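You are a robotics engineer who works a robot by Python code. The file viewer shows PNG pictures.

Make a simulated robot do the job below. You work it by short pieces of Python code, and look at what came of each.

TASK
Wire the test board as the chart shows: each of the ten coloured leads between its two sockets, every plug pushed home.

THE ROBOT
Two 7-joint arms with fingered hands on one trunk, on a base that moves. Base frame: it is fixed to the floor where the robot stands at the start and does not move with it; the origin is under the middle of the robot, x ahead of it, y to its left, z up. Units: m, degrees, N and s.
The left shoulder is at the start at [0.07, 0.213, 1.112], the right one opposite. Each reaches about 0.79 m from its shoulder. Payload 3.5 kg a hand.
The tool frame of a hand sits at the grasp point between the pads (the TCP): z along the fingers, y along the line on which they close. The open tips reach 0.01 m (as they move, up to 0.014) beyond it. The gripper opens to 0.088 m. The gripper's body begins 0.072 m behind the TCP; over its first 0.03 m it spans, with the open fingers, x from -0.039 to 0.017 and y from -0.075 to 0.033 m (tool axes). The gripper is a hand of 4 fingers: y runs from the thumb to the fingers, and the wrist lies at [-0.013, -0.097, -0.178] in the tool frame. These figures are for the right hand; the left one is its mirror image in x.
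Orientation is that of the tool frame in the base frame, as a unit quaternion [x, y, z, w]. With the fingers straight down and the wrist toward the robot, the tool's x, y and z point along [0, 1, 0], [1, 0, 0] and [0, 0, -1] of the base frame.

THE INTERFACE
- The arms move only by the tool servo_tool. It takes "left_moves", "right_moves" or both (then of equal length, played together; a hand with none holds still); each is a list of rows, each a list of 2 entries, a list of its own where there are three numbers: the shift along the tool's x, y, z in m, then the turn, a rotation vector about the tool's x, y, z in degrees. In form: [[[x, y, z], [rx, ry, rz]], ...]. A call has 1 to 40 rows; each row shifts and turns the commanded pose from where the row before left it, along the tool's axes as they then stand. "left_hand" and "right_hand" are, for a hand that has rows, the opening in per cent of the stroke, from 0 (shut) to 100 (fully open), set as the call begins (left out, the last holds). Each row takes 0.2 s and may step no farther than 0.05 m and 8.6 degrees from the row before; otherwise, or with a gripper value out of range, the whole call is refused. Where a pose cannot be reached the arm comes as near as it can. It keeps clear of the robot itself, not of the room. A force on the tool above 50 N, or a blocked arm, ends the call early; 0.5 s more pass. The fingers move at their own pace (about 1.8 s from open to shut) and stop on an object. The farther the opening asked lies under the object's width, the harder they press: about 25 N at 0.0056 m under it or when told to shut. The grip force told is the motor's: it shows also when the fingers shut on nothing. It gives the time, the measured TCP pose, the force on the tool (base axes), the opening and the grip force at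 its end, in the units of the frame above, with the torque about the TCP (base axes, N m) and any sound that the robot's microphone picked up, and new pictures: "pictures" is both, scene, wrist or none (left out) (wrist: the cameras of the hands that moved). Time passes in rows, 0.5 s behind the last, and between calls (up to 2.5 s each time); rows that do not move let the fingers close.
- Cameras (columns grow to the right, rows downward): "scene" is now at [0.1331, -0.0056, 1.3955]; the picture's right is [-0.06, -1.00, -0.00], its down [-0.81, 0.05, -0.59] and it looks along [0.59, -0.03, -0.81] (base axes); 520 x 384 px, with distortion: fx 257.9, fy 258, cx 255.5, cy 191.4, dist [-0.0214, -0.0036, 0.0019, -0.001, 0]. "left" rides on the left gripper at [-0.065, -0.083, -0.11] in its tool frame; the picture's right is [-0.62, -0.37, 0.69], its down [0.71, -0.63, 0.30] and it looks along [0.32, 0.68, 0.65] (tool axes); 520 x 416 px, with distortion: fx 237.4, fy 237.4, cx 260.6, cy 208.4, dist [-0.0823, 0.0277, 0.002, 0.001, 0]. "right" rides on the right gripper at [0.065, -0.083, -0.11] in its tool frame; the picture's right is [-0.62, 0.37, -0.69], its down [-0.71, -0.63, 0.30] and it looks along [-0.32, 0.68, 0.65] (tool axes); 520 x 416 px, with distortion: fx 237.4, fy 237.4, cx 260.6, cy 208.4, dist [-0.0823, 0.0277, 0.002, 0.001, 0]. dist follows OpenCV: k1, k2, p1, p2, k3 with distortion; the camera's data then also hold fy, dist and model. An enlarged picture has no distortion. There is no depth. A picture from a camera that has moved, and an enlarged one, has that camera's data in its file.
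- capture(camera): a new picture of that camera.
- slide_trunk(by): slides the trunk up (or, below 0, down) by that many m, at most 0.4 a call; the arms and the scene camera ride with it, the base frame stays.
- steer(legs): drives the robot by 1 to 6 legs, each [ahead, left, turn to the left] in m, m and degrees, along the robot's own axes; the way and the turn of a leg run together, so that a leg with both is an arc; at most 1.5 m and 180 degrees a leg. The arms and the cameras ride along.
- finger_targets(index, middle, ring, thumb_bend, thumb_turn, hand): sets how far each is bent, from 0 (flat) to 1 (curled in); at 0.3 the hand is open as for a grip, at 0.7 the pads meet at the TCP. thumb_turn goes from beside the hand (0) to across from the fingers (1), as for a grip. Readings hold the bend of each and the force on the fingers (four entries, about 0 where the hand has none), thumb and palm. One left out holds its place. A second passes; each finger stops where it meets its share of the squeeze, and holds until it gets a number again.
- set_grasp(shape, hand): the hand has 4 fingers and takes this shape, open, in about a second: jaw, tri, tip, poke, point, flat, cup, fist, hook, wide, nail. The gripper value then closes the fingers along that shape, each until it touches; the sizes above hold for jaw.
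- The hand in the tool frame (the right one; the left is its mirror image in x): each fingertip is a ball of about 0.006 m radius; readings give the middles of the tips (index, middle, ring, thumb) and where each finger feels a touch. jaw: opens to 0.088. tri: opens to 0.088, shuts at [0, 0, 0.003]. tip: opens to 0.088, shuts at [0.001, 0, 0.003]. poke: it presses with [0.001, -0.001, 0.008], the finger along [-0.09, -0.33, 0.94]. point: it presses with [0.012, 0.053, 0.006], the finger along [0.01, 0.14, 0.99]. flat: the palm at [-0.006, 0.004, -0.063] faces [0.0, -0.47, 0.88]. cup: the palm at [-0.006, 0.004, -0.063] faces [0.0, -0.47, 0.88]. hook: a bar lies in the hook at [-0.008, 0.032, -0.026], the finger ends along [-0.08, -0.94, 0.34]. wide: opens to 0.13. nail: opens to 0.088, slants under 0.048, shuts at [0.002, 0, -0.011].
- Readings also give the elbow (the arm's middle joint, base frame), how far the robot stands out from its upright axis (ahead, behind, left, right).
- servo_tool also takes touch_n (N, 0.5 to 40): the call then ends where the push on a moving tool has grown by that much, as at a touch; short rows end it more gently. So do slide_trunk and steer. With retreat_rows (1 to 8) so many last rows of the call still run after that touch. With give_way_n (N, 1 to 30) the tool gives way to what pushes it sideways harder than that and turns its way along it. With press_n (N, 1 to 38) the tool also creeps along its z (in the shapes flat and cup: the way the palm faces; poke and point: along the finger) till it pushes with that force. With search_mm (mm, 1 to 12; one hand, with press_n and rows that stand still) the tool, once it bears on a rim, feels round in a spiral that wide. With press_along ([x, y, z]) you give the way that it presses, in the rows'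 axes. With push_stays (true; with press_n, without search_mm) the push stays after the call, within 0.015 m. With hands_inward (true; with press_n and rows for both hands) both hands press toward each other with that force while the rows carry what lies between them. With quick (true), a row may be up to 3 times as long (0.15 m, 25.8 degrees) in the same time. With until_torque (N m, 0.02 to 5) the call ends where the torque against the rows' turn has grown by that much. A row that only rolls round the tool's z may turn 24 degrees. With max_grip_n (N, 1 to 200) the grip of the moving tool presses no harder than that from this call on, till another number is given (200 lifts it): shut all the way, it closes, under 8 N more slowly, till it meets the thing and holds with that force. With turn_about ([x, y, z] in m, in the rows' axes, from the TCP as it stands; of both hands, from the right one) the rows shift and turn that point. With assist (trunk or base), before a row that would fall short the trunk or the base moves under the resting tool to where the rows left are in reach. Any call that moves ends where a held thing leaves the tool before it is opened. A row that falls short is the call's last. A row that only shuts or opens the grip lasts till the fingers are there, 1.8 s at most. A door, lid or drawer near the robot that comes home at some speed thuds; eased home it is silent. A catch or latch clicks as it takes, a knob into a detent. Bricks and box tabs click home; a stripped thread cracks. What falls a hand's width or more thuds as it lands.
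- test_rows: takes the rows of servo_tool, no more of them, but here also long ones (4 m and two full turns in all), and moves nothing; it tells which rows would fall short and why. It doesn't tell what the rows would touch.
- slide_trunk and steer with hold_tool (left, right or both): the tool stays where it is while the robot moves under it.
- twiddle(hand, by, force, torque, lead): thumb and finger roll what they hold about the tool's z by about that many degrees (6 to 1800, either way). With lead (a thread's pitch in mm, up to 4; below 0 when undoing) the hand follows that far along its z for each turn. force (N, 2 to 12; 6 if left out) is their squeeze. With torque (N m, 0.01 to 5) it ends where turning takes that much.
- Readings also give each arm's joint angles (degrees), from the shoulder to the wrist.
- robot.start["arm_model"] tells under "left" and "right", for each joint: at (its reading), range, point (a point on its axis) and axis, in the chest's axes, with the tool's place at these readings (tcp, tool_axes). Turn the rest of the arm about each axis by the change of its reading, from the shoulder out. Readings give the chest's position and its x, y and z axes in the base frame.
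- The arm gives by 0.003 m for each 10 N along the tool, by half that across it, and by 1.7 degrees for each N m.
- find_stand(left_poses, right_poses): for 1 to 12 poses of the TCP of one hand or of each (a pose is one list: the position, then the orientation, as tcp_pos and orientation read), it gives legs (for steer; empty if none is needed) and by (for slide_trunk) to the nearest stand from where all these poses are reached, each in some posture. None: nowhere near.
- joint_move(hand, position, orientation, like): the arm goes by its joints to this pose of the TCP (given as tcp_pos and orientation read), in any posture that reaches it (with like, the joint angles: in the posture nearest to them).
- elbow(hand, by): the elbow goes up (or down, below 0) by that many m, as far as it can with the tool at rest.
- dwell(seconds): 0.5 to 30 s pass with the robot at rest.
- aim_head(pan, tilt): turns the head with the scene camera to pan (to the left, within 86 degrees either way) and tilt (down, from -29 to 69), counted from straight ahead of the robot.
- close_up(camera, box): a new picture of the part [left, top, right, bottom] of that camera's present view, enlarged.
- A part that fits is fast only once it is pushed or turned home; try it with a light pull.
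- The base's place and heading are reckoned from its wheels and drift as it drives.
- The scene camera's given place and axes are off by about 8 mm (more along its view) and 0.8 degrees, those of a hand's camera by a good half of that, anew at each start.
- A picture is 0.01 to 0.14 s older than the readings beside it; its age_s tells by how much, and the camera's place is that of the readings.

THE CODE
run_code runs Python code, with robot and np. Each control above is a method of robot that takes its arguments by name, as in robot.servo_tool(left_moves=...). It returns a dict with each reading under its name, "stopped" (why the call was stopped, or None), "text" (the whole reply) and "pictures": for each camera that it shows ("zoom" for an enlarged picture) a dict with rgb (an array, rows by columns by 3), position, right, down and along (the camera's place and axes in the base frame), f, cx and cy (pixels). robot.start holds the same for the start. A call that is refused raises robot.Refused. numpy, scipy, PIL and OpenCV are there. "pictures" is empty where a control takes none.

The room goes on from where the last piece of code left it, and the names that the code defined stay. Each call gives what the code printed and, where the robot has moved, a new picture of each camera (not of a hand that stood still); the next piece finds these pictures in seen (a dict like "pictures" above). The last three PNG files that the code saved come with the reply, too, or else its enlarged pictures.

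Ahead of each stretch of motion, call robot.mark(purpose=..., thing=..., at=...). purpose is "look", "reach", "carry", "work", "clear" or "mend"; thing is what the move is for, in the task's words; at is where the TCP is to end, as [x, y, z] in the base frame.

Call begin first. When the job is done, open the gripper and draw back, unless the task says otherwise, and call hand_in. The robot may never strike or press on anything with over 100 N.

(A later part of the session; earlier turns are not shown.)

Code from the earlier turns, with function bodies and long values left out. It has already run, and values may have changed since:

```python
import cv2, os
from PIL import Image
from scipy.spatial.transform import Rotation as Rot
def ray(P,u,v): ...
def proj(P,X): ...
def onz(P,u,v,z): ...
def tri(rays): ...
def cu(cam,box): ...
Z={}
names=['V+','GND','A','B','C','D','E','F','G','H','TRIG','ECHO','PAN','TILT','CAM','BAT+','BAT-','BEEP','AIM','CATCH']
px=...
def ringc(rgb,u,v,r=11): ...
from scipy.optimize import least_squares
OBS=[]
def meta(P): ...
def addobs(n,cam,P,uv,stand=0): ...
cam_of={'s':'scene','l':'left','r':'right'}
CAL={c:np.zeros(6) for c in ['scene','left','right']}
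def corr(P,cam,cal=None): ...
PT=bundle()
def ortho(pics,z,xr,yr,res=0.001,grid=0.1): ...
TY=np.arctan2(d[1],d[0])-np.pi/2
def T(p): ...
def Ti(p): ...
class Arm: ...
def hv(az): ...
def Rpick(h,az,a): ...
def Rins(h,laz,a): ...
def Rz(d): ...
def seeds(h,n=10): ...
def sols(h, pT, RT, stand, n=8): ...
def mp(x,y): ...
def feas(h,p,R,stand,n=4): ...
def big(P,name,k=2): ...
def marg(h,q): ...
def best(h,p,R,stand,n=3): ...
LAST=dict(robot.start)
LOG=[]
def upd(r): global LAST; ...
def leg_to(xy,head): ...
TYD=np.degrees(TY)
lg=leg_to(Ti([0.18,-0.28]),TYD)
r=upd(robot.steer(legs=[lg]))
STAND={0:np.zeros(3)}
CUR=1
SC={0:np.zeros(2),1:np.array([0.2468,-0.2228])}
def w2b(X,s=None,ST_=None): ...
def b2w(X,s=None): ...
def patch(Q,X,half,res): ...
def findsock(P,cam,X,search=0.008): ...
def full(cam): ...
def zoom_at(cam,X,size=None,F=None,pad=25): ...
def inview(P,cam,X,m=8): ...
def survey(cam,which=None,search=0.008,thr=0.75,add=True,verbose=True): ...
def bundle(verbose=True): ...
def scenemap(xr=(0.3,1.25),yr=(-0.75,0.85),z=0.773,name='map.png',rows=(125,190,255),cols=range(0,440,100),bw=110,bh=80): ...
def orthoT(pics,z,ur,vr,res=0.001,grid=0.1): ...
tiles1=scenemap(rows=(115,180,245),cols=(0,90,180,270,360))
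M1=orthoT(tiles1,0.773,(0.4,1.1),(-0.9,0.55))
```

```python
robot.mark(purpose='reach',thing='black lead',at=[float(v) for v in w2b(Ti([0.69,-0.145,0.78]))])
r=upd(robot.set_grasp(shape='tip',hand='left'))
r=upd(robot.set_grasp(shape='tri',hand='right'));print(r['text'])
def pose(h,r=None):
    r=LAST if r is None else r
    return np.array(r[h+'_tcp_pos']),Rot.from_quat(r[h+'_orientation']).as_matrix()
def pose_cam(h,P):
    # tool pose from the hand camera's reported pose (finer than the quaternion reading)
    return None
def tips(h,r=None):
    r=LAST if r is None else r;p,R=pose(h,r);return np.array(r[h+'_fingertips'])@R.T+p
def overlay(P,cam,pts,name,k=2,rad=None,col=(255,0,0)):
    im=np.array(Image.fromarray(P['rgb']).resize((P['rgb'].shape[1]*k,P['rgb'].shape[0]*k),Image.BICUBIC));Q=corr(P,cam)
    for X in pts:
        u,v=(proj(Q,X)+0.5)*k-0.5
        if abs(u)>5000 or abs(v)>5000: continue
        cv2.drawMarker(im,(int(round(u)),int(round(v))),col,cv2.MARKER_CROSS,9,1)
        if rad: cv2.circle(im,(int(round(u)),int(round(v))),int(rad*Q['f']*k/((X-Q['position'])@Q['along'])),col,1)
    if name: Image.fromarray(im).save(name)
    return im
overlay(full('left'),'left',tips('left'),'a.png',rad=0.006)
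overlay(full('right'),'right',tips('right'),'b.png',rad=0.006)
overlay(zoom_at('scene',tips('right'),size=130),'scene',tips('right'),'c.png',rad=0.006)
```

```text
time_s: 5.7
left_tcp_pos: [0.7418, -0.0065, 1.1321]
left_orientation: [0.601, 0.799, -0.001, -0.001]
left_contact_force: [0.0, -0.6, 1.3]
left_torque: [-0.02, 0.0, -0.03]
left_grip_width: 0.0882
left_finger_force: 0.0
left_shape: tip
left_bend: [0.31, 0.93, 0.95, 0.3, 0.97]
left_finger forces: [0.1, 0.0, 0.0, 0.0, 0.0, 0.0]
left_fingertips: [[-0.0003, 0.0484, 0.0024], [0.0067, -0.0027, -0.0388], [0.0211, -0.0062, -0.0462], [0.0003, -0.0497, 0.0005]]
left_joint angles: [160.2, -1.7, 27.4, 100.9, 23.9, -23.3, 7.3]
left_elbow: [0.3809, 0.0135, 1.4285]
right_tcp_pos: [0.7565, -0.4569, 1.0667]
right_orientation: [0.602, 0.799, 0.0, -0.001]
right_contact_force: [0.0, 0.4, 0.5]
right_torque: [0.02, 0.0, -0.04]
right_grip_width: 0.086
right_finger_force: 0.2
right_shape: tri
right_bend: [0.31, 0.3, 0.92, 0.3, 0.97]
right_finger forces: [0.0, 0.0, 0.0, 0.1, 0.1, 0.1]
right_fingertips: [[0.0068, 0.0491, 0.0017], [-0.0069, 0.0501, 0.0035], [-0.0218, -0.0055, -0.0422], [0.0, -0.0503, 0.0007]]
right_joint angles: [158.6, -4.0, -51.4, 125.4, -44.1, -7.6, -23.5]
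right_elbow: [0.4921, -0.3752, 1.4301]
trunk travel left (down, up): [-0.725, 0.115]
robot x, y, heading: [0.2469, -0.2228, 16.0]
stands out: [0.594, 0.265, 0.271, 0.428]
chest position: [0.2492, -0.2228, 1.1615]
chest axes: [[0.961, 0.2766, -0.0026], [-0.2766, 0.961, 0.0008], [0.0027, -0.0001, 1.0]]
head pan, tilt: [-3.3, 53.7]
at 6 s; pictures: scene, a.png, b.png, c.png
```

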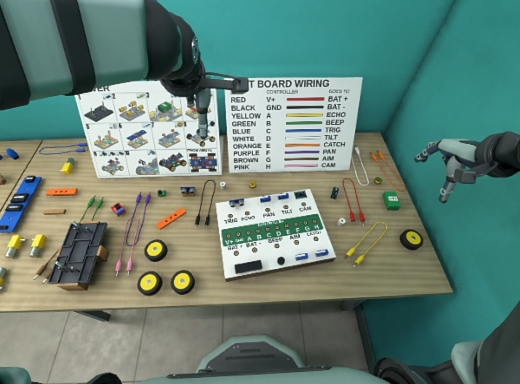

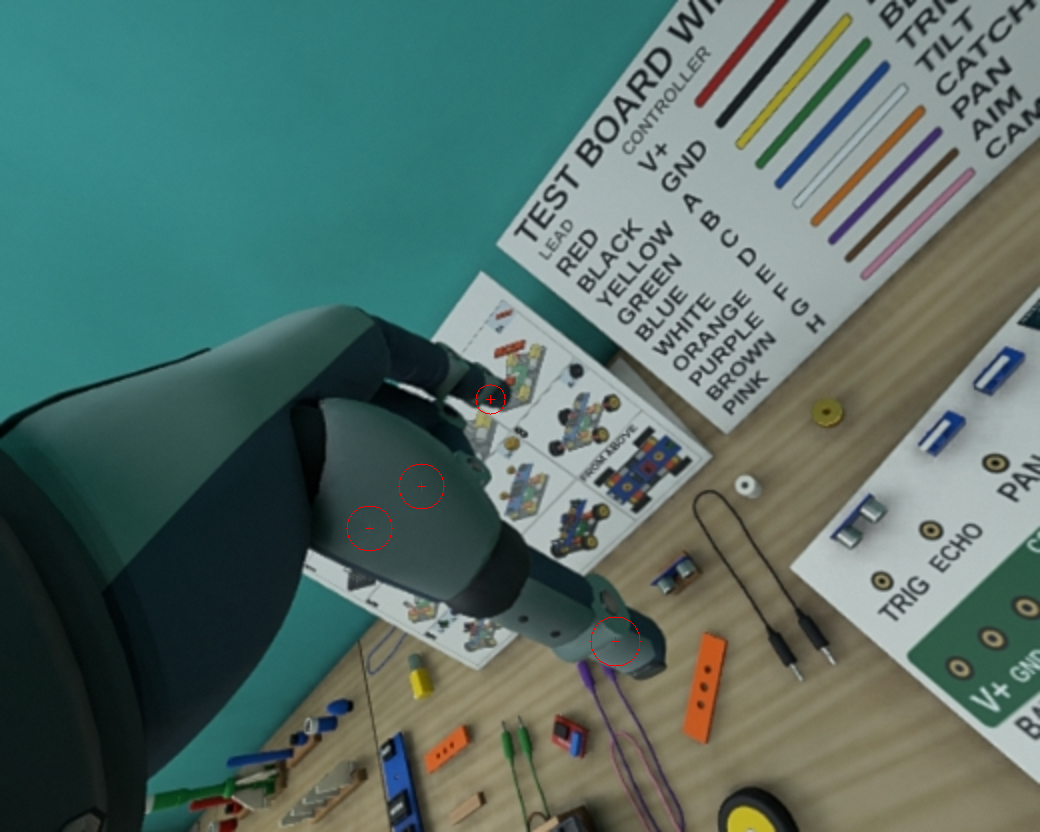

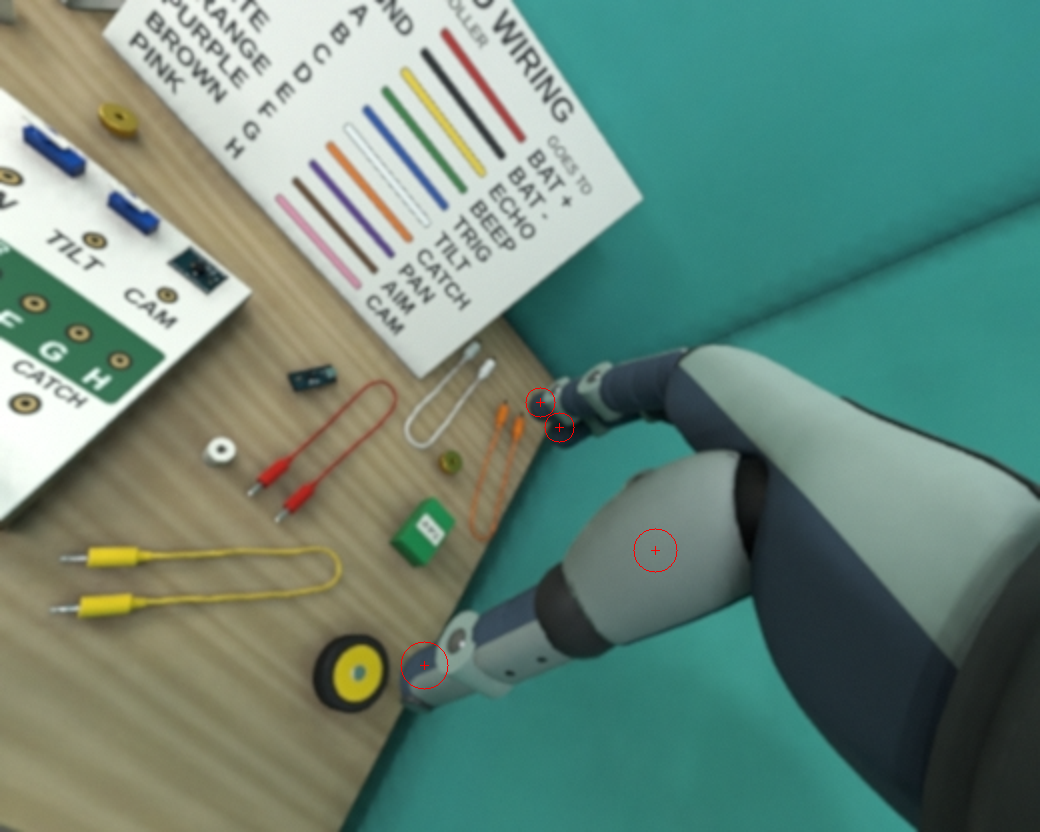

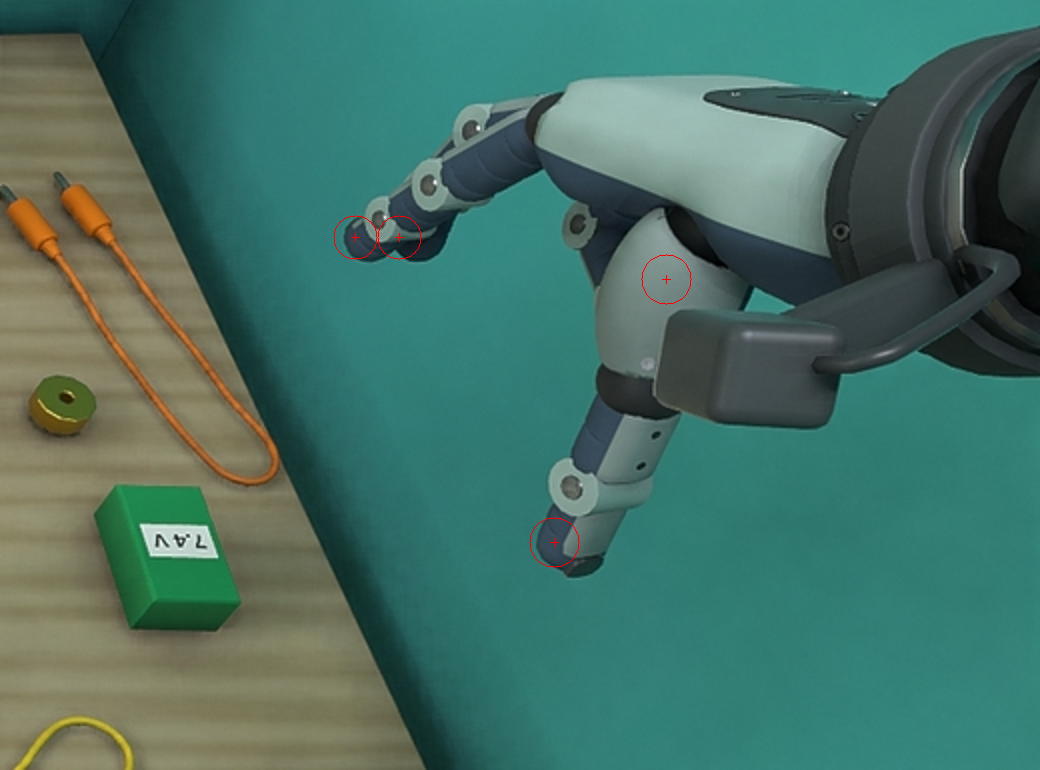

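```python
from scipy.spatial.transform import Slerp
def B(pT): return w2b(Ti(pT))           # bench coords -> present base frame
def Bi(p): return T(b2w(p))
def RB(): return Rz(TYD+np.degrees(STAND[CUR][2]))
def smooth_path(p0,R0,wps,rad=0.05,n=400):
    """dense samples through waypoints [(p,R),...] with rounded corners"""
    P=[np.array(p0)]+[np.array(w[0]) for w in wps];Rs=[R0]
    for w in wps: Rs.append(Rs[-1] if w[1] is None else w[1])
    c=[max(np.linalg.norm(P[i+1]-P[i]),np.degrees(Rot.from_matrix(Rs[i].T@Rs[i+1]).magnitude())*0.005,1e-6) for i in range(len(P)-1)]
    s=np.concatenate([[0],np.cumsum(c)]);sl=Slerp(s,Rot.from_matrix(np.array(Rs)));P=np.array(P)
    def at(t):
        t=np.clip(t,0,s[-1]);return np.array([np.interp(t,s,P[:,k]) for k in range(3)]),sl(t)
    ts=np.linspace(0,s[-1],n);pp=[];RR=[]
    for t in ts:
        p,R=at(t)
        for i in range(1,len(s)-1):
            r=min(rad,0.5*c[i-1],0.5*c[i])
            if abs(t-s[i])<r:
                w=(t-s[i]+r)/(2*r);(pa,Ra),(pb,Rb)=at(s[i]-r+w*r),at(s[i]+w*r)
                p=pa*(1-w)+pb*w;R=Ra*Rot.from_rotvec(w*(Ra.inv()*Rb).as_rotvec())
        pp.append(p);RR.append(R.as_matrix())
    return np.array(pp),np.array(RR)
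def path_cost(pp,RR,v,w):
    dp=np.linalg.norm(np.diff(pp,axis=0),axis=1);dr=np.degrees(Rot.from_matrix(np.einsum('nji,njk->nik',RR[:-1],RR[1:])).magnitude())
    return np.concatenate([[0],np.cumsum(np.maximum(dp/v,dr/w)+1e-9)])
def ease(N):
    k=np.arange(N)+0.5;ramp=min(3,N/2.5);w=np.minimum(1,np.minimum(k,N-k)/max(ramp,1e-6));w=np.maximum(w,0.15);return np.cumsum(w)/w.sum(),w.max()/w.sum()
def nrows(C):
    for N in range(1,200):
        if ease(N)[1]*C<=1: return N
def sample(pp,RR,c,N):
    t=ease(N)[0]*c[-1];sl=Slerp(c,Rot.from_matrix(RR));t=np.clip(t,0,c[-1])
    return np.array([np.interp(t,c,pp[:,k]) for k in range(3)]).T,sl(t).as_matrix()
def torows(p0,R0,ps,Rs):
    rows=[]
    for p,R in zip(ps,Rs):
        rows.append([[float(x) for x in R0.T@(p-p0)],[float(x) for x in np.degrees(Rot.from_matrix(R0.T@R).as_rotvec())]]);p0,R0=p,R
    return rows
def plan(left=None,right=None,v=0.04,w=8.0,rad=0.05,N=None):
    D={}
    for h,wps in(('left',left),('right',right)):
        if wps:
            p0,R0=pose(h);pp,RR=smooth_path(p0,R0,wps,rad);D[h]=(p0,R0,pp,RR,path_cost(pp,RR,v,w))
    N=max([nrows(d[4][-1]) for d in D.values()]+[N or 1]);out={};tr={}
    for h,(p0,R0,pp,RR,c) in D.items():
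        ps,Rs=sample(pp,RR,c,N);out[h+'_moves']=torows(p0,R0,ps,Rs);tr[h]=(ps,Rs)
    return out,tr
def test(rows):
    r=robot.test_rows(**rows);print('TEST:',r['text']);return r
def brief(r=None):
    r=LAST if r is None else r
    for h in('left','right'):
        print(h,'T',np.round(Bi(r[h+'_tcp_pos']),4),'F',r[h+'_contact_force'],'w',r[h+'_grip_width'],'gf',r[h+'_finger_force'],'q',r[h+'_joint angles'],'elb',np.round(Bi(r[h+'_elbow']),2))
def mark(purpose,thing,at): robot.mark(purpose=purpose,thing=thing,at=[round(float(x),4) for x in at])
STD={'time_s','stopped','text','pictures'}
def extra(r):
    for l in r['text'].split('\n'):
        if not l.startswith(('left_','right_','time_s','trunk travel','robot x','stands out','chest','head pan')): print('>>',l)
def go(rows,show=True,**kw):
    r=upd(robot.servo_tool(**rows,**kw));extra(r)
    if show: brief()
    return r
# ---- plug model fit (c = middle of the body, d = unit vector toward the pin)
LB,RBD,LP,RP,LBOOT=0.030,0.006,0.013,0.0019,0.007
def perp(d):
    a=np.cross(d,[0,0,1.]) if abs(d[2])<0.9 else np.cross(d,[1.,0,0]);a/=np.linalg.norm(a);return a,np.cross(d,a)
_th=np.linspace(0,2*np.pi,20,endpoint=False)
def circ(c,d,r):
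    a,b=perp(d);return c+r*(np.outer(np.cos(_th),a)+np.outer(np.sin(_th),b))
def parts(c,d):
    body=np.vstack([circ(c+d*s,d,r) for s,r in((-LB/2,RBD-0.0007),(-LB/2+0.0007,RBD),(LB/2-0.0007,RBD),(LB/2,RBD-0.0007))])
    pin=np.vstack([circ(c+d*s,d,r) for s,r in((LB/2,RP),(LB/2+LP-0.0015,RP),(LB/2+LP,0.0008))])
    boot=np.vstack([circ(c+d*s,d,r) for s,r in((-LB/2,0.0035),(-LB/2-LBOOT,0.0022))])
    return body,pin,boot
def hull(Q,W): return cv2.convexHull(proj(Q,W).astype(np.float32))[:,0]
def drawplug(P,cam,c,d,k=1,im=None,col=(0,255,255)):
    if im is None: im=np.array(Image.fromarray(P['rgb']).resize((P['rgb'].shape[1]*k,P['rgb'].shape[0]*k),Image.BICUBIC))
    Q=corr(P,cam)
    for W in parts(c,d): cv2.polylines(im,[np.round(((hull(Q,W)+0.5)*k-0.5)*16).astype(np.int32)],True,col,1,cv2.LINE_AA,4)
    return im
def edgepts(Q,c,d,usepin=True):
    H=[hull(Q,W) for W in parts(c,d)];pts=[];nrm=[];wh=[]
    for i,h in enumerate(H[:2] if usepin else H[:1]):
        e=np.roll(h,-1,0)-h;L=np.linalg.norm(e,axis=1);S=np.concatenate([[0],np.cumsum(L)]);cen=h.mean(0)
        for t in np.linspace(0,S[-1],60 if i==0 else 30,endpoint=False):
            j=min(np.searchsorted(S,t,'right')-1,len(h)-1);p=h[j]+e[j]*(t-S[j])/max(L[j],1e-9);n=np.array([e[j,1],-e[j,0]])/max(L[j],1e-9)
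            if n@(p-cen)<0:n=-n
            if any(cv2.pointPolygonTest(H[m],(float(p[0]),float(p[1])),True)>-1 for m in range(3) if m!=i): continue
            pts.append(p);nrm.append(n);wh.append(i)
    return np.array(pts),np.array(nrm),np.array(wh)
def sdist(h,p):
    e=np.roll(h,-1,0)-h;L=np.linalg.norm(e,axis=1);ok=L>1e-6;n=np.stack([e[ok,1],-e[ok,0]],1)/L[ok,None];hh=h[ok]
    n*=np.sign(((hh-h.mean(0))*n).sum(1))[:,None];return np.einsum('pek,ek->pe',p[:,None]-hh[None],n).max(1)
def fitplug(views,c,d,flat=False,spans=(0.003,0.002,0.0012,0.0008),prior=None,verbose=True,fixz=False):
    c=np.array(c,float);d=np.array(d,float)/np.linalg.norm(d);c0=c.copy()
    ims=[cv2.GaussianBlur(np.sqrt(P['rgb'].astype(np.float32)+4),(0,0),0.8) for _,P in views];Qs=[corr(P,cam) for cam,P in views]
    for sp in spans:
        data=[]
        for Q,im in zip(Qs,ims):
            mm=Q['f']/((c-Q['position'])@Q['along']);p,n,wh=edgepts(Q,c,d);w=max(2,sp*mm);o=np.linspace(-w,w,41)
            S=(p[:,None]+n[:,None]*o[None,:,None]).astype(np.float32);dl=max(0.8,0.00025*mm)
            def smp(S): return cv2.remap(im,S[...,0],S[...,1],cv2.INTER_LINEAR,borderMode=cv2.BORDER_REPLICATE)
            a,b=smp((S+n[:,None]*dl).astype(np.float32)),smp((S-n[:,None]*dl).astype(np.float32));df=a-b
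            g=np.sqrt((df.mean(2))**2+4*((df-df.mean(2,keepdims=True))**2).sum(2));g2=g*np.exp(-0.5*(o/w*1.0)**2)
            j=g2.argmax(1);ok=(g[np.arange(len(j)),j]>0.5)&(j>0)&(j<40)&(p[:,0]>2)&(p[:,1]>2)&(p[:,0]<im.shape[1]-3)&(p[:,1]<im.shape[0]-3)
            data.append((Q,S[np.arange(len(j)),j][ok].astype(float),wh[ok],mm))
        a,b=perp(d)
        def f(x):
            cc=c+x[:3];dd=d+a*x[3]*30+b*x[4]*30;dd/=np.linalg.norm(dd);W=parts(cc,dd);r=[]
            for Q,E,wh,mm in data:
                for i in(0,1):
                    if (wh==i).any():
                        uv=proj(Q,W[i]);hh=uv[cv2.convexHull(uv.astype(np.float32),returnPoints=False)[:,0]];r.append(sdist(hh,E[wh==i])/mm/0.0003)
            r.append((cc-c0)/0.01)
            if flat: r.append([dd[2]/0.002])
            if fixz: r.append([(cc[2]-c0[2])/0.00005])
            if prior is not None: r.append(prior(cc,dd))
            return np.concatenate(r)
        s=least_squares(f,np.zeros(5),loss='cauchy',x_scale=0.001,diff_step=None,jac='3-point',max_nfev=25)
        c=c+s.x[:3];d=d+a*s.x[3]*30+b*s.x[4]*30;d/=np.linalg.norm(d)
    if verbose: print('fit n',len(s.fun),'inl',round(float((np.abs(s.fun)<1.5).mean()),2),'T',np.round(Bi(c),4),'dirT',np.round(RB().T@d,3))
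    return c,d
def showfit(views,c,d,name='fit.png',size=0.045):
    out=[]
    for cam,P in views:
        Q=corr(P,cam);u,v=proj(Q,c+d*0.003);r=size*Q['f']/((c-Q['position'])@Q['along']);k=400/(2*r)
        Mx=np.array([[k,0,200-k*u],[0,k,200-k*v]]);im=cv2.warpAffine(np.ascontiguousarray(P['rgb']),Mx,(400,400),flags=cv2.INTER_CUBIC)
        if im.mean()<70: im=(255*(im/255.)**0.7).astype(np.uint8)
        for W in parts(c,d): cv2.polylines(im,[np.round((hull(Q,W)*k+Mx[:,2])*16).astype(np.int32)],True,(0,255,255),1,cv2.LINE_AA,4)
        out.append(im)
    Image.fromarray(np.hstack(out)).save(name)
def views_at(X,cams,half=0.04):
    out=[]
    for cam in cams:
        F=full(cam);Q=corr(F,cam)
        if not inview(F,cam,X): print('not in view',cam);continue
        sz=max(87,2.5*half*Q['f']/((X-Q['position'])@Q['along']));out.append((cam,zoom_at(cam,X,size=min(sz,400),F=F)))
    return out
c=B([0.687,-0.1425,0.773]);d=RB()@hv(174)
V=views_at(c,['scene','left']);c,d=fitplug(V,c,d,flat=True);showfit(V,c,d)
PICK=(c,d)
Rg=RB()@Rpick('left',np.degrees(np.arctan2(*(RB().T@d)[1::-1]))+180,20)
rows,tr=plan(left=[(c+[0,0,0.06],Rg)]);print(len(rows['left_moves']));test(rows);
```

```text
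fit n 132 inl 0.65 T [ 0.6861 -0.1429  0.7764] dirT [-0.996  0.086  0.   ]
16
TEST: every row is in reach
left fingertips at the last pose, as now bent (base frame): [[0.71, 0.005, 0.836], [0.692, 0.055, 0.877], [0.702, 0.06, 0.888], [0.691, 0.103, 0.837]]
at 6 s; pictures: scene, fit.png
```

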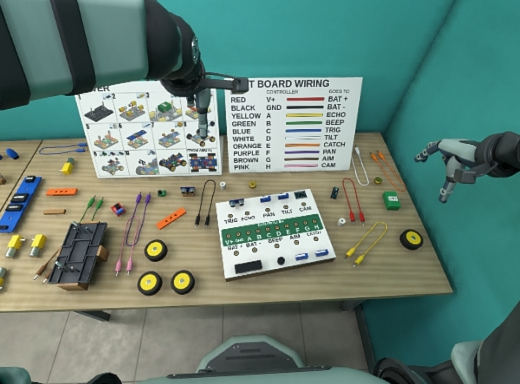

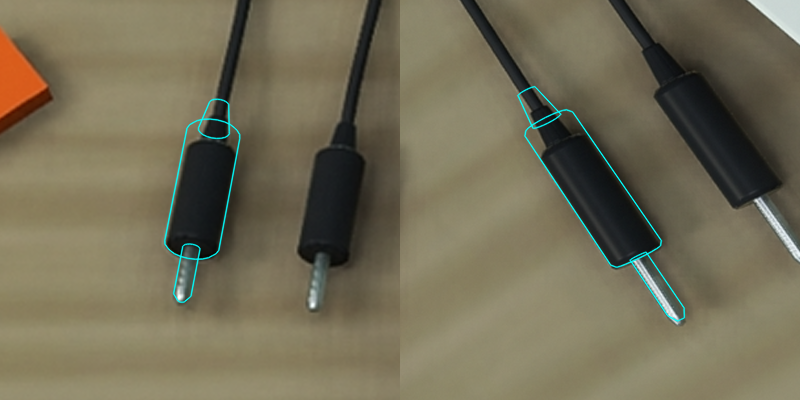

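```python
def fitdims(views,c,d):
    global LB,RBD,LP
    ims=[cv2.GaussianBlur(np.sqrt(P['rgb'].astype(np.float32)+4),(0,0),0.8) for _,P in views];Qs=[corr(P,cam) for cam,P in views]
    for sp in (0.002,0.0012,0.0008,0.0008):
        data=[]
        for Q,im in zip(Qs,ims):
            mm=Q['f']/((c-Q['position'])@Q['along']);p,n,wh=edgepts(Q,c,d);w=max(2,sp*mm);o=np.linspace(-w,w,41)
            S=(p[:,None]+n[:,None]*o[None,:,None]).astype(np.float32);dl=max(0.8,0.00025*mm)
            smp=lambda S: cv2.remap(im,S[...,0],S[...,1],cv2.INTER_LINEAR,borderMode=cv2.BORDER_REPLICATE)
            df=smp((S+n[:,None]*dl).astype(np.float32))-smp((S-n[:,None]*dl).astype(np.float32))
            g=np.sqrt((df.mean(2))**2+4*((df-df.mean(2,keepdims=True))**2).sum(2));j=(g*np.exp(-0.5*(o/w)**2)).argmax(1);ok=(j>0)&(j<40)
            data.append((Q,S[np.arange(len(j)),j][ok].astype(float),wh[ok],mm))
        a,b=perp(d);D0=np.array([LB,RBD,LP])
        def f(x):
            global LB,RBD,LP
            LB,RBD,LP=D0+x[5:];cc=c+x[:3];dd=d+a*x[3]*30+b*x[4]*30;dd/=np.linalg.norm(dd);W=parts(cc,dd);r=[]
            for Q,E,wh,mm in data:
                for i in(0,1):
                    uv=proj(Q,W[i]);hh=uv[cv2.convexHull(uv.astype(np.float32),returnPoints=False)[:,0]];r.append(sdist(hh,E[wh==i])/mm/0.0003)
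            r.append([dd[2]/0.01]);return np.concatenate(r)
        s=least_squares(f,np.zeros(8),loss='cauchy',x_scale=0.001,jac='3-point',max_nfev=30);f(s.x)
        c=c+s.x[:3];d=d+a*s.x[3]*30+b*s.x[4]*30;d/=np.linalg.norm(d)
    print(np.round(np.array([LB,RBD,LP])*1000,2),Bi(c),d);return c,d
LB,RBD,LP=0.025,0.0055,0.014
c,d=fitdims(V,PICK[0]+PICK[1]*0.002,PICK[1]);showfit(V,c,d);PICK=(c,d)
c2=B([0.567,-0.575,0.775]);V2=views_at(c2,['scene','right']);c2,d2=fitplug(V2,c2,RB()@hv(130),flat=True,spans=(0.005,0.003,0.002));c2,d2=fitdims(V2,c2,d2);showfit(V2,c2,d2,'fit2.png')
c3=B([0.681,-0.61,0.775]);V3=views_at(c3,['scene','right']);c3,d3=fitplug(V3,c3,RB()@hv(174),flat=True,spans=(0.005,0.003,0.002));c3,d3=fitdims(V3,c3,d3);showfit(V3,c3,d3,'fit3.png')
```

```text
[26.11  5.48 11.52] [ 0.6819 -0.1434  0.7798] [-0.9823 -0.1874  0.0015]
fit n 142 inl 0.76 T [ 0.5647 -0.572   0.7786] dirT [-0.641  0.768  0.   ]
[25.38  5.62 10.65] [ 0.564  -0.5711  0.7803] [-0.8237  0.567   0.0016]
fit n 143 inl 0.84 T [ 0.6762 -0.6074  0.7763] dirT [-0.998  0.066  0.   ]
[25.2   5.57  9.74] [ 0.6761 -0.6074  0.7764] [-0.9768 -0.214  -0.002 ]
at 6 s; pictures: fit.png, fit2.png, fit3.png
```

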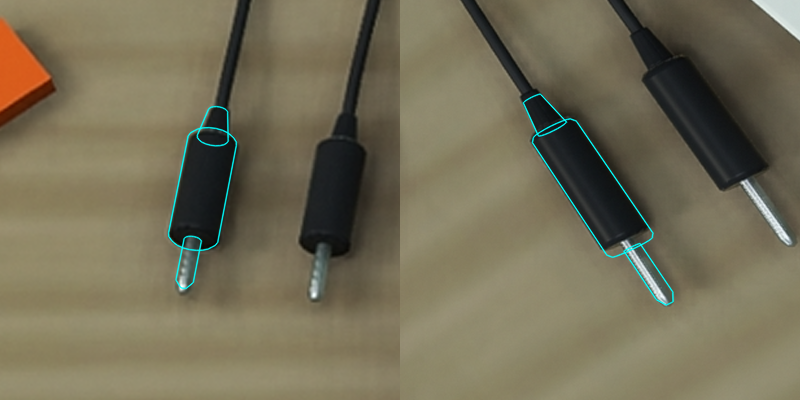

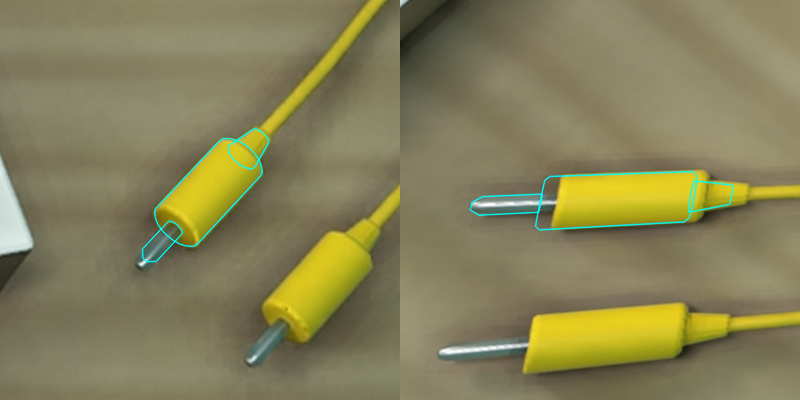

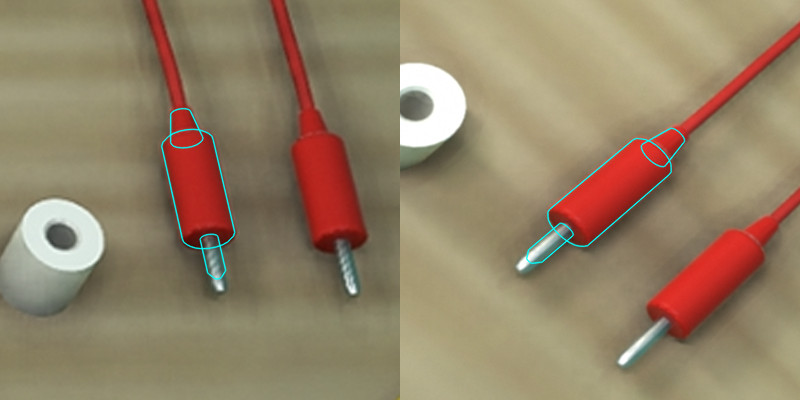

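```python
LB,RBD,LP,RP=0.024,0.0055,0.014,0.0016
def cmask(rgb,col):
    hsv=cv2.cvtColor(cv2.GaussianBlur(np.ascontiguousarray(rgb),(0,0),0.8),cv2.COLOR_RGB2HSV).astype(float);H,S_,V_=hsv[...,0]*2,hsv[...,1]/255,hsv[...,2]/255
    def hue(a,w): return np.abs((H-a+180)%360-180)<w
    return {'black':(V_<0.23)&(S_<0.45),'red':hue(358,12)&(S_>0.55)&(V_>0.15),'yellow':hue(54,9)&(S_>0.62)&(V_>0.25),'green':hue(128,20)&(S_>0.5)&(V_>0.12),
            'blue':hue(220,12)&(S_>0.62)&(V_>0.2),'white':(S_<0.13)&(V_>0.5),'orange':hue(26,9)&(S_>0.68)&(V_>0.25),'purple':hue(268,16)&(S_>0.4)&(V_>0.12),
            'brown':hue(25,10)&(S_>0.5)&(V_>0.12)&(V_<0.6),'pink':hue(335,22)&(S_>0.18)&(V_>0.3)}[col]
def blob(P,cam,X,col,maxd=0.02):
    Q=corr(P,cam);mm=Q['f']/((X-Q['position'])@Q['along']);m=cmask(P['rgb'],col).astype(np.uint8)
    k=max(3,int(0.002*mm)|1);m=cv2.morphologyEx(m,cv2.MORPH_CLOSE,cv2.getStructuringElement(cv2.MORPH_ELLIPSE,(k,k)))
    k=max(3,int(0.0075*mm)|1);m=cv2.morphologyEx(m,cv2.MORPH_OPEN,cv2.getStructuringElement(cv2.MORPH_ELLIPSE,(k,k)))
    n,lab,st,cen=cv2.connectedComponentsWithStats(m);uv=proj(Q,X)
    cand=[i for i in range(1,n) if 60e-6<st[i,4]/mm**2<600e-6 and np.linalg.norm(cen[i]-uv)<maxd*mm]
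    if not cand: return None
    i=min(cand,key=lambda i:np.linalg.norm(cen[i]-uv));ys,xs=np.nonzero(lab==i);w,v=np.linalg.eigh(np.cov(xs,ys))
    return cen[i],v[:,1],np.sqrt(w[1]/w[0])
def locate(views,c,d,col,flat=False,maxd=0.02,z=None,spans=(0.0015,0.001,0.0007)):
    rs=[];N=[]
    for cam,P in views:
        b=blob(P,cam,c,col,maxd)
        if b is None: print('no blob in',cam);continue
        Q=corr(P,cam);r0=ray(Q,*b[0]);rs.append(r0);n=np.cross(r0[1],ray(Q,*(b[0]+10*b[1]))[1]);N.append(n/np.linalg.norm(n)*min(1,b[2]-1))
    if z is not None and rs: c=np.mean([o+dd*(z-o[2])/dd[2] for o,dd in rs],0)
    elif len(rs)>1: c,e=tri(rs);print('ray miss mm',np.round(np.array(e)*1000,1))
    elif rs: c=rs[0][0]+rs[0][1]*((c-rs[0][0])@rs[0][1])
    if flat: N.append(np.array([0,0,3.]))
    if N:
        N=np.array(N);d=np.linalg.solve(N.T@N+0.01*np.eye(3),d);d/=np.linalg.norm(d)
    return fitplug(views,c,d,flat=flat,spans=spans,fixz=z is not None)
c,d=locate(V,*PICK,'black',flat=True);showfit(V,c,d);PICK=(c,d)
c2,d2=locate(V2,c2,d2,'yellow',flat=True);showfit(V2,c2,d2,'fit2.png')
c3,d3=locate(V3,c3,d3,'red',flat=True);showfit(V3,c3,d3,'fit3.png')
```

```text
ray miss mm [0.2 0.2]
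fit n 149 inl 0.93 T [ 0.683  -0.1432  0.7787] dirT [-0.996  0.087  0.   ]
ray miss mm [0.1 0.1]
fit n 149 inl 0.89 T [ 0.5653 -0.5726  0.7779] dirT [-0.639  0.769  0.   ]
ray miss mm [0. 0.]
fit n 149 inl 0.93 T [ 0.6763 -0.6074  0.7764] dirT [-0.998  0.055 -0.   ]
at 6 s; pictures: fit.png, fit2.png, fit3.png
```

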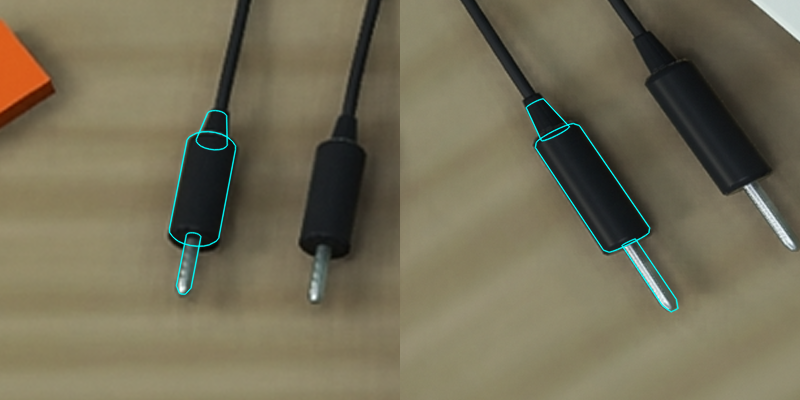

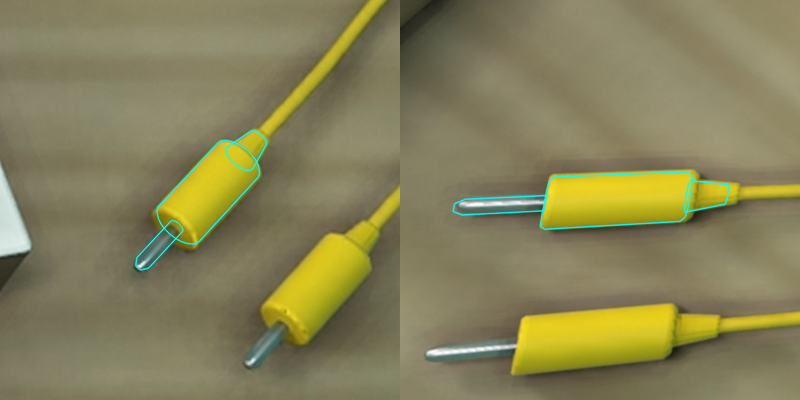

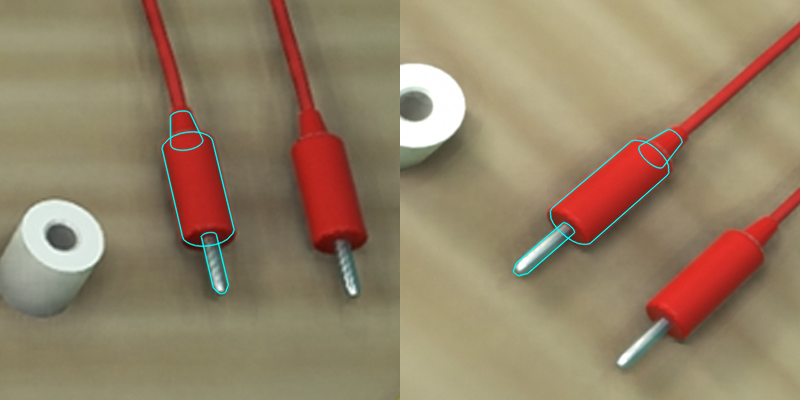

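```python
LB,RBD,LP,RP=0.026,0.0058,0.0125,0.0016
c,d=PICK
def azT(d): return np.degrees(np.arctan2(*(RB().T@d)[1::-1]))
Rg=RB()@Rpick('left',azT(d)+180,5)
tgt=c+[0,0,0.045]
rows,tr=plan(left=[(tgt+[0,0,0.06],Rg),(tgt,Rg)]);test(rows)
mark('reach','black lead',c)
r=go(rows,left_hand=25)
print(r['left_fingertips'],r['left_bend'])
V=views_at(c,['scene','left']);c,d=locate(V,c,d,'black',flat=True);showfit(V,c,d)
overlay(V[1][1],'left',tips('left')[[0,3]],'a.png',k=1,rad=0.006);
```

```text
TEST: every row is in reach
left fingertips at the last pose, as now bent (base frame): [[0.706, 0.005, 0.823], [0.7, 0.056, 0.864], [0.712, 0.062, 0.872], [0.688, 0.102, 0.824]]
>> left joints allow a turn about the tool's z of: [130.0, -310.0]
left T [ 0.6827 -0.1401  0.8254] F [0.5, 0.5, -0.5] w 0.0237 gf 0.1 q [110.8, 15.3, 6.9, 84.6, -28.9, -29.3, -94.6] elb [0.52 0.01 1.23]
right T [ 0.5999 -0.6466  1.0671] F [0.2, -1.2, -1.6] w 0.086 gf 0.0 q [158.6, -3.9, -51.5, 125.5, -44.1, -7.6, -23.6] elb [ 0.37 -0.5   1.43]
[[-0.0007, 0.0156, 0.0027], [0.0067, -0.0027, -0.0388], [0.0211, -0.0062, -0.0462], [0.0005, -0.018, 0.0025]] [0.6, 0.93, 0.95, 0.6, 1.0]
ray miss mm [4. 4.]
fit n 94 inl 0.71 T [ 0.6786 -0.147   0.7853] dirT [-0.978  0.208  0.   ]
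at 10 s; pictures: scene, left, fit.png, a.png
```

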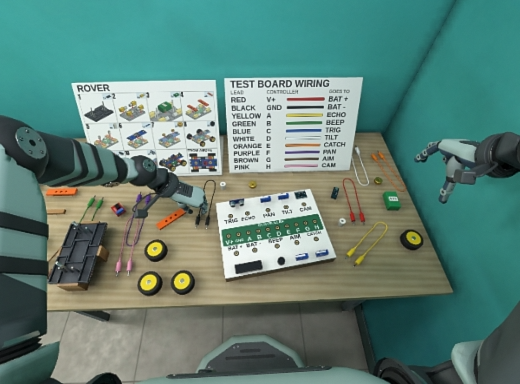

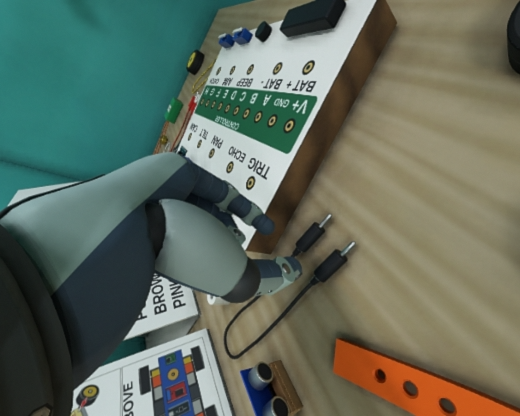

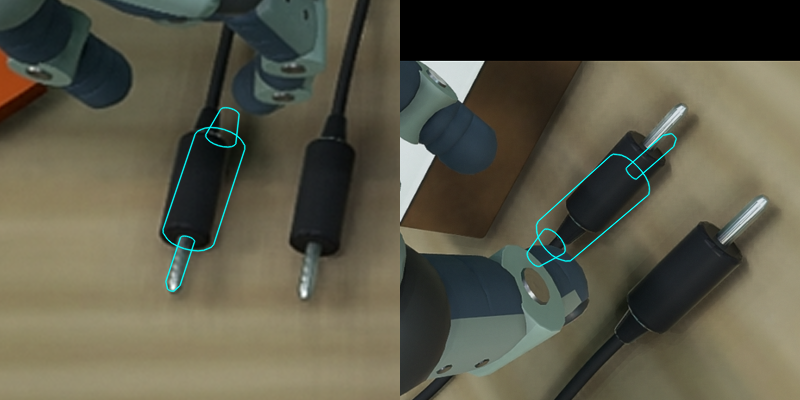

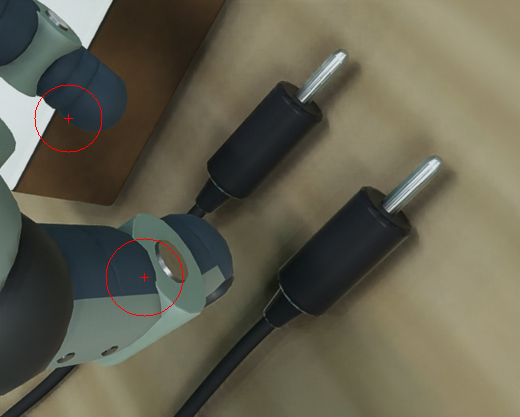

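```python
survey('left',search=0.012,thr=0.7);survey('scene',search=0.004,verbose=False)
bundle()
Pl=V[1][1]
overlay(Pl,'left',tips('left')[[0,3]],'a.png',k=1,rad=0.006)
overlay(V[0][1],'scene',tips('left')[[0,3]],'b.png',k=1,rad=0.006);
```

```text
left A 0.85 [-0.  -5.2] | left B 0.82 [-0.4 -4.5] | left C 0.77 [-0.7 -3.7] | left D 0.75 [-1.  -3.1] | left E 0.68 [-1.4 -2.3] | left F 0.65 [-1.8 -1.7] | left G 0.6 [-2.1 -1. ] | left H 0.31 [5.6 0.4] | left TRIG 0.45 [6.8 3.1] | left ECHO 0.31 [ 4.4 -5.4] | left PAN 0.36 [-9.1  6.2] | left TILT 0.34 [ 8.6 -9.5] | left CAM 0.36 [12.   5.6] | left BAT- 0.25 [10.7  8.4] | left BEEP 0.25 [-10.   -2.2] | left AIM 0.24 [ 8.6 -1.2] | left CATCH 0.26 [-2.5 12. ] | left V+ 0.91 [ 0.7 -6.6] | left GND 0.89 [ 0.3 -5.8] | left BAT+ 0.2 [11.6  7.8] | 
cost 29.3 373 view dev 0.27 0.042
scene [ 7.2  0.4 -9.1] [-1.    0.28 -0.94] sd [2.1 2.  2.6] [0.1  0.15 0.17]
left [ 7.5  3.3 -4.6] [ 0.07 -0.13  0.24] sd [2.  1.  1.8] [0.15 0.12 0.15]
right [1.8 4.9 0.1] [ 0.55 -0.1   0.4 ] sd [2.1 2.7 2.1] [0.18 0.13 0.15]
stand 1 [2.8722 0.1928 0.2399] V+ [ 0.6541 -0.0644  0.8014] H [ 0.7558 -0.2914  0.8013] pitch 0.027627857392489828 sd [1.2046 2.0044 3.0189]
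at 10 s; pictures: a.png, b.png
```

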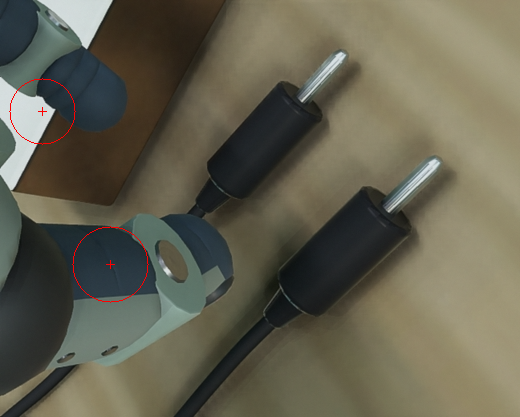

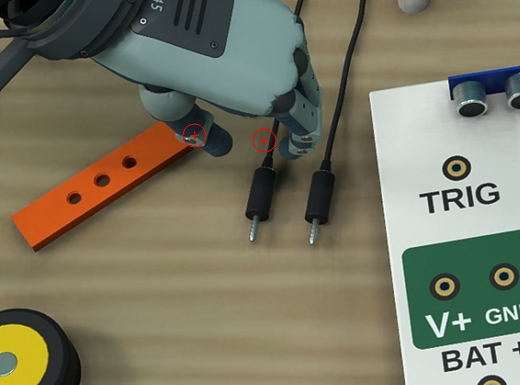

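```python
r=robot.capture(camera='left');print(r['text']);print(r.keys());P=r['pictures']['left']
def camtool(P,h,rr):
    p,R=pose(h,rr);Rc=np.array([P['right'],P['down'],P['along']]).T;return R.T@(P['position']-p),R.T@Rc
print(camtool(P,'left',LAST));print(camtool(robot.start['pictures']['left'],'left',robot.start));print(camtool(robot.start['pictures']['right'],'right',robot.start))
print(P['position'],Pl['position'],seen['left']['position'] if 'left' in seen else None,LAST['left_tcp_pos'],tgt)
print(LAST['robot x, y, heading'],LAST['chest position'],LAST['chest axes'],full('scene')['position'],tiles1[0][1]['position'],V[0][1]['position'])
```

```text
taken
dict_keys(['stopped', 'text', 'taken', 'pictures'])
(array([-0.0653, -0.0827, -0.1094]), array([[-0.6197,  0.714 ,  0.3258],
       [-0.3681, -0.631 ,  0.6829],
       [ 0.6931,  0.3034,  0.6539]]))
(array([-0.0663, -0.0837, -0.1078]), array([[-0.619 ,  0.7151,  0.3246],
       [-0.3678, -0.6292,  0.6846],
       [ 0.6938,  0.3044,  0.6526]]))
(array([ 0.0655, -0.0832, -0.1097]), array([[-0.6201, -0.7141, -0.3253],
       [ 0.3666, -0.6302,  0.6844],
       [-0.6937,  0.3052,  0.6525]]))
[0.6079 0.1205 0.9286] [0.6079 0.1205 0.9286] [0.6079 0.1205 0.9286] [0.6966, 0.053, 0.8254] [0.6977 0.0501 0.8237]
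[0.2469, -0.2228, 16.0] [0.2499, -0.2208, 1.1611] [[0.961, 0.2766, -0.0031], [-0.2766, 0.961, 0.0002], [0.0031, 0.0007, 1.0]] [ 0.376  -0.1894  1.4453] [ 0.377  -0.1914  1.4453] [ 0.376  -0.1894  1.4453]
at 10 s; pictures: none, as the robot has not moved
```

```python
OBS[:]=[o for o in OBS if not(o[1]=='left' and abs(o[2]['position'][2]-0.9286)<1e-3)]
Z['l8']=cu('left',[180,30,350,200])
Z['l9']=cu('left',[235,205,335,305])
Z['s9']=cu('scene',[175,185,262,240])
print(Z['l8']['f'],Z['l9']['f'])
```

```text
551.1 974.3
at 10 s; pictures: 102_zoom.png, 103_zoom.png, 104_zoom.png
```

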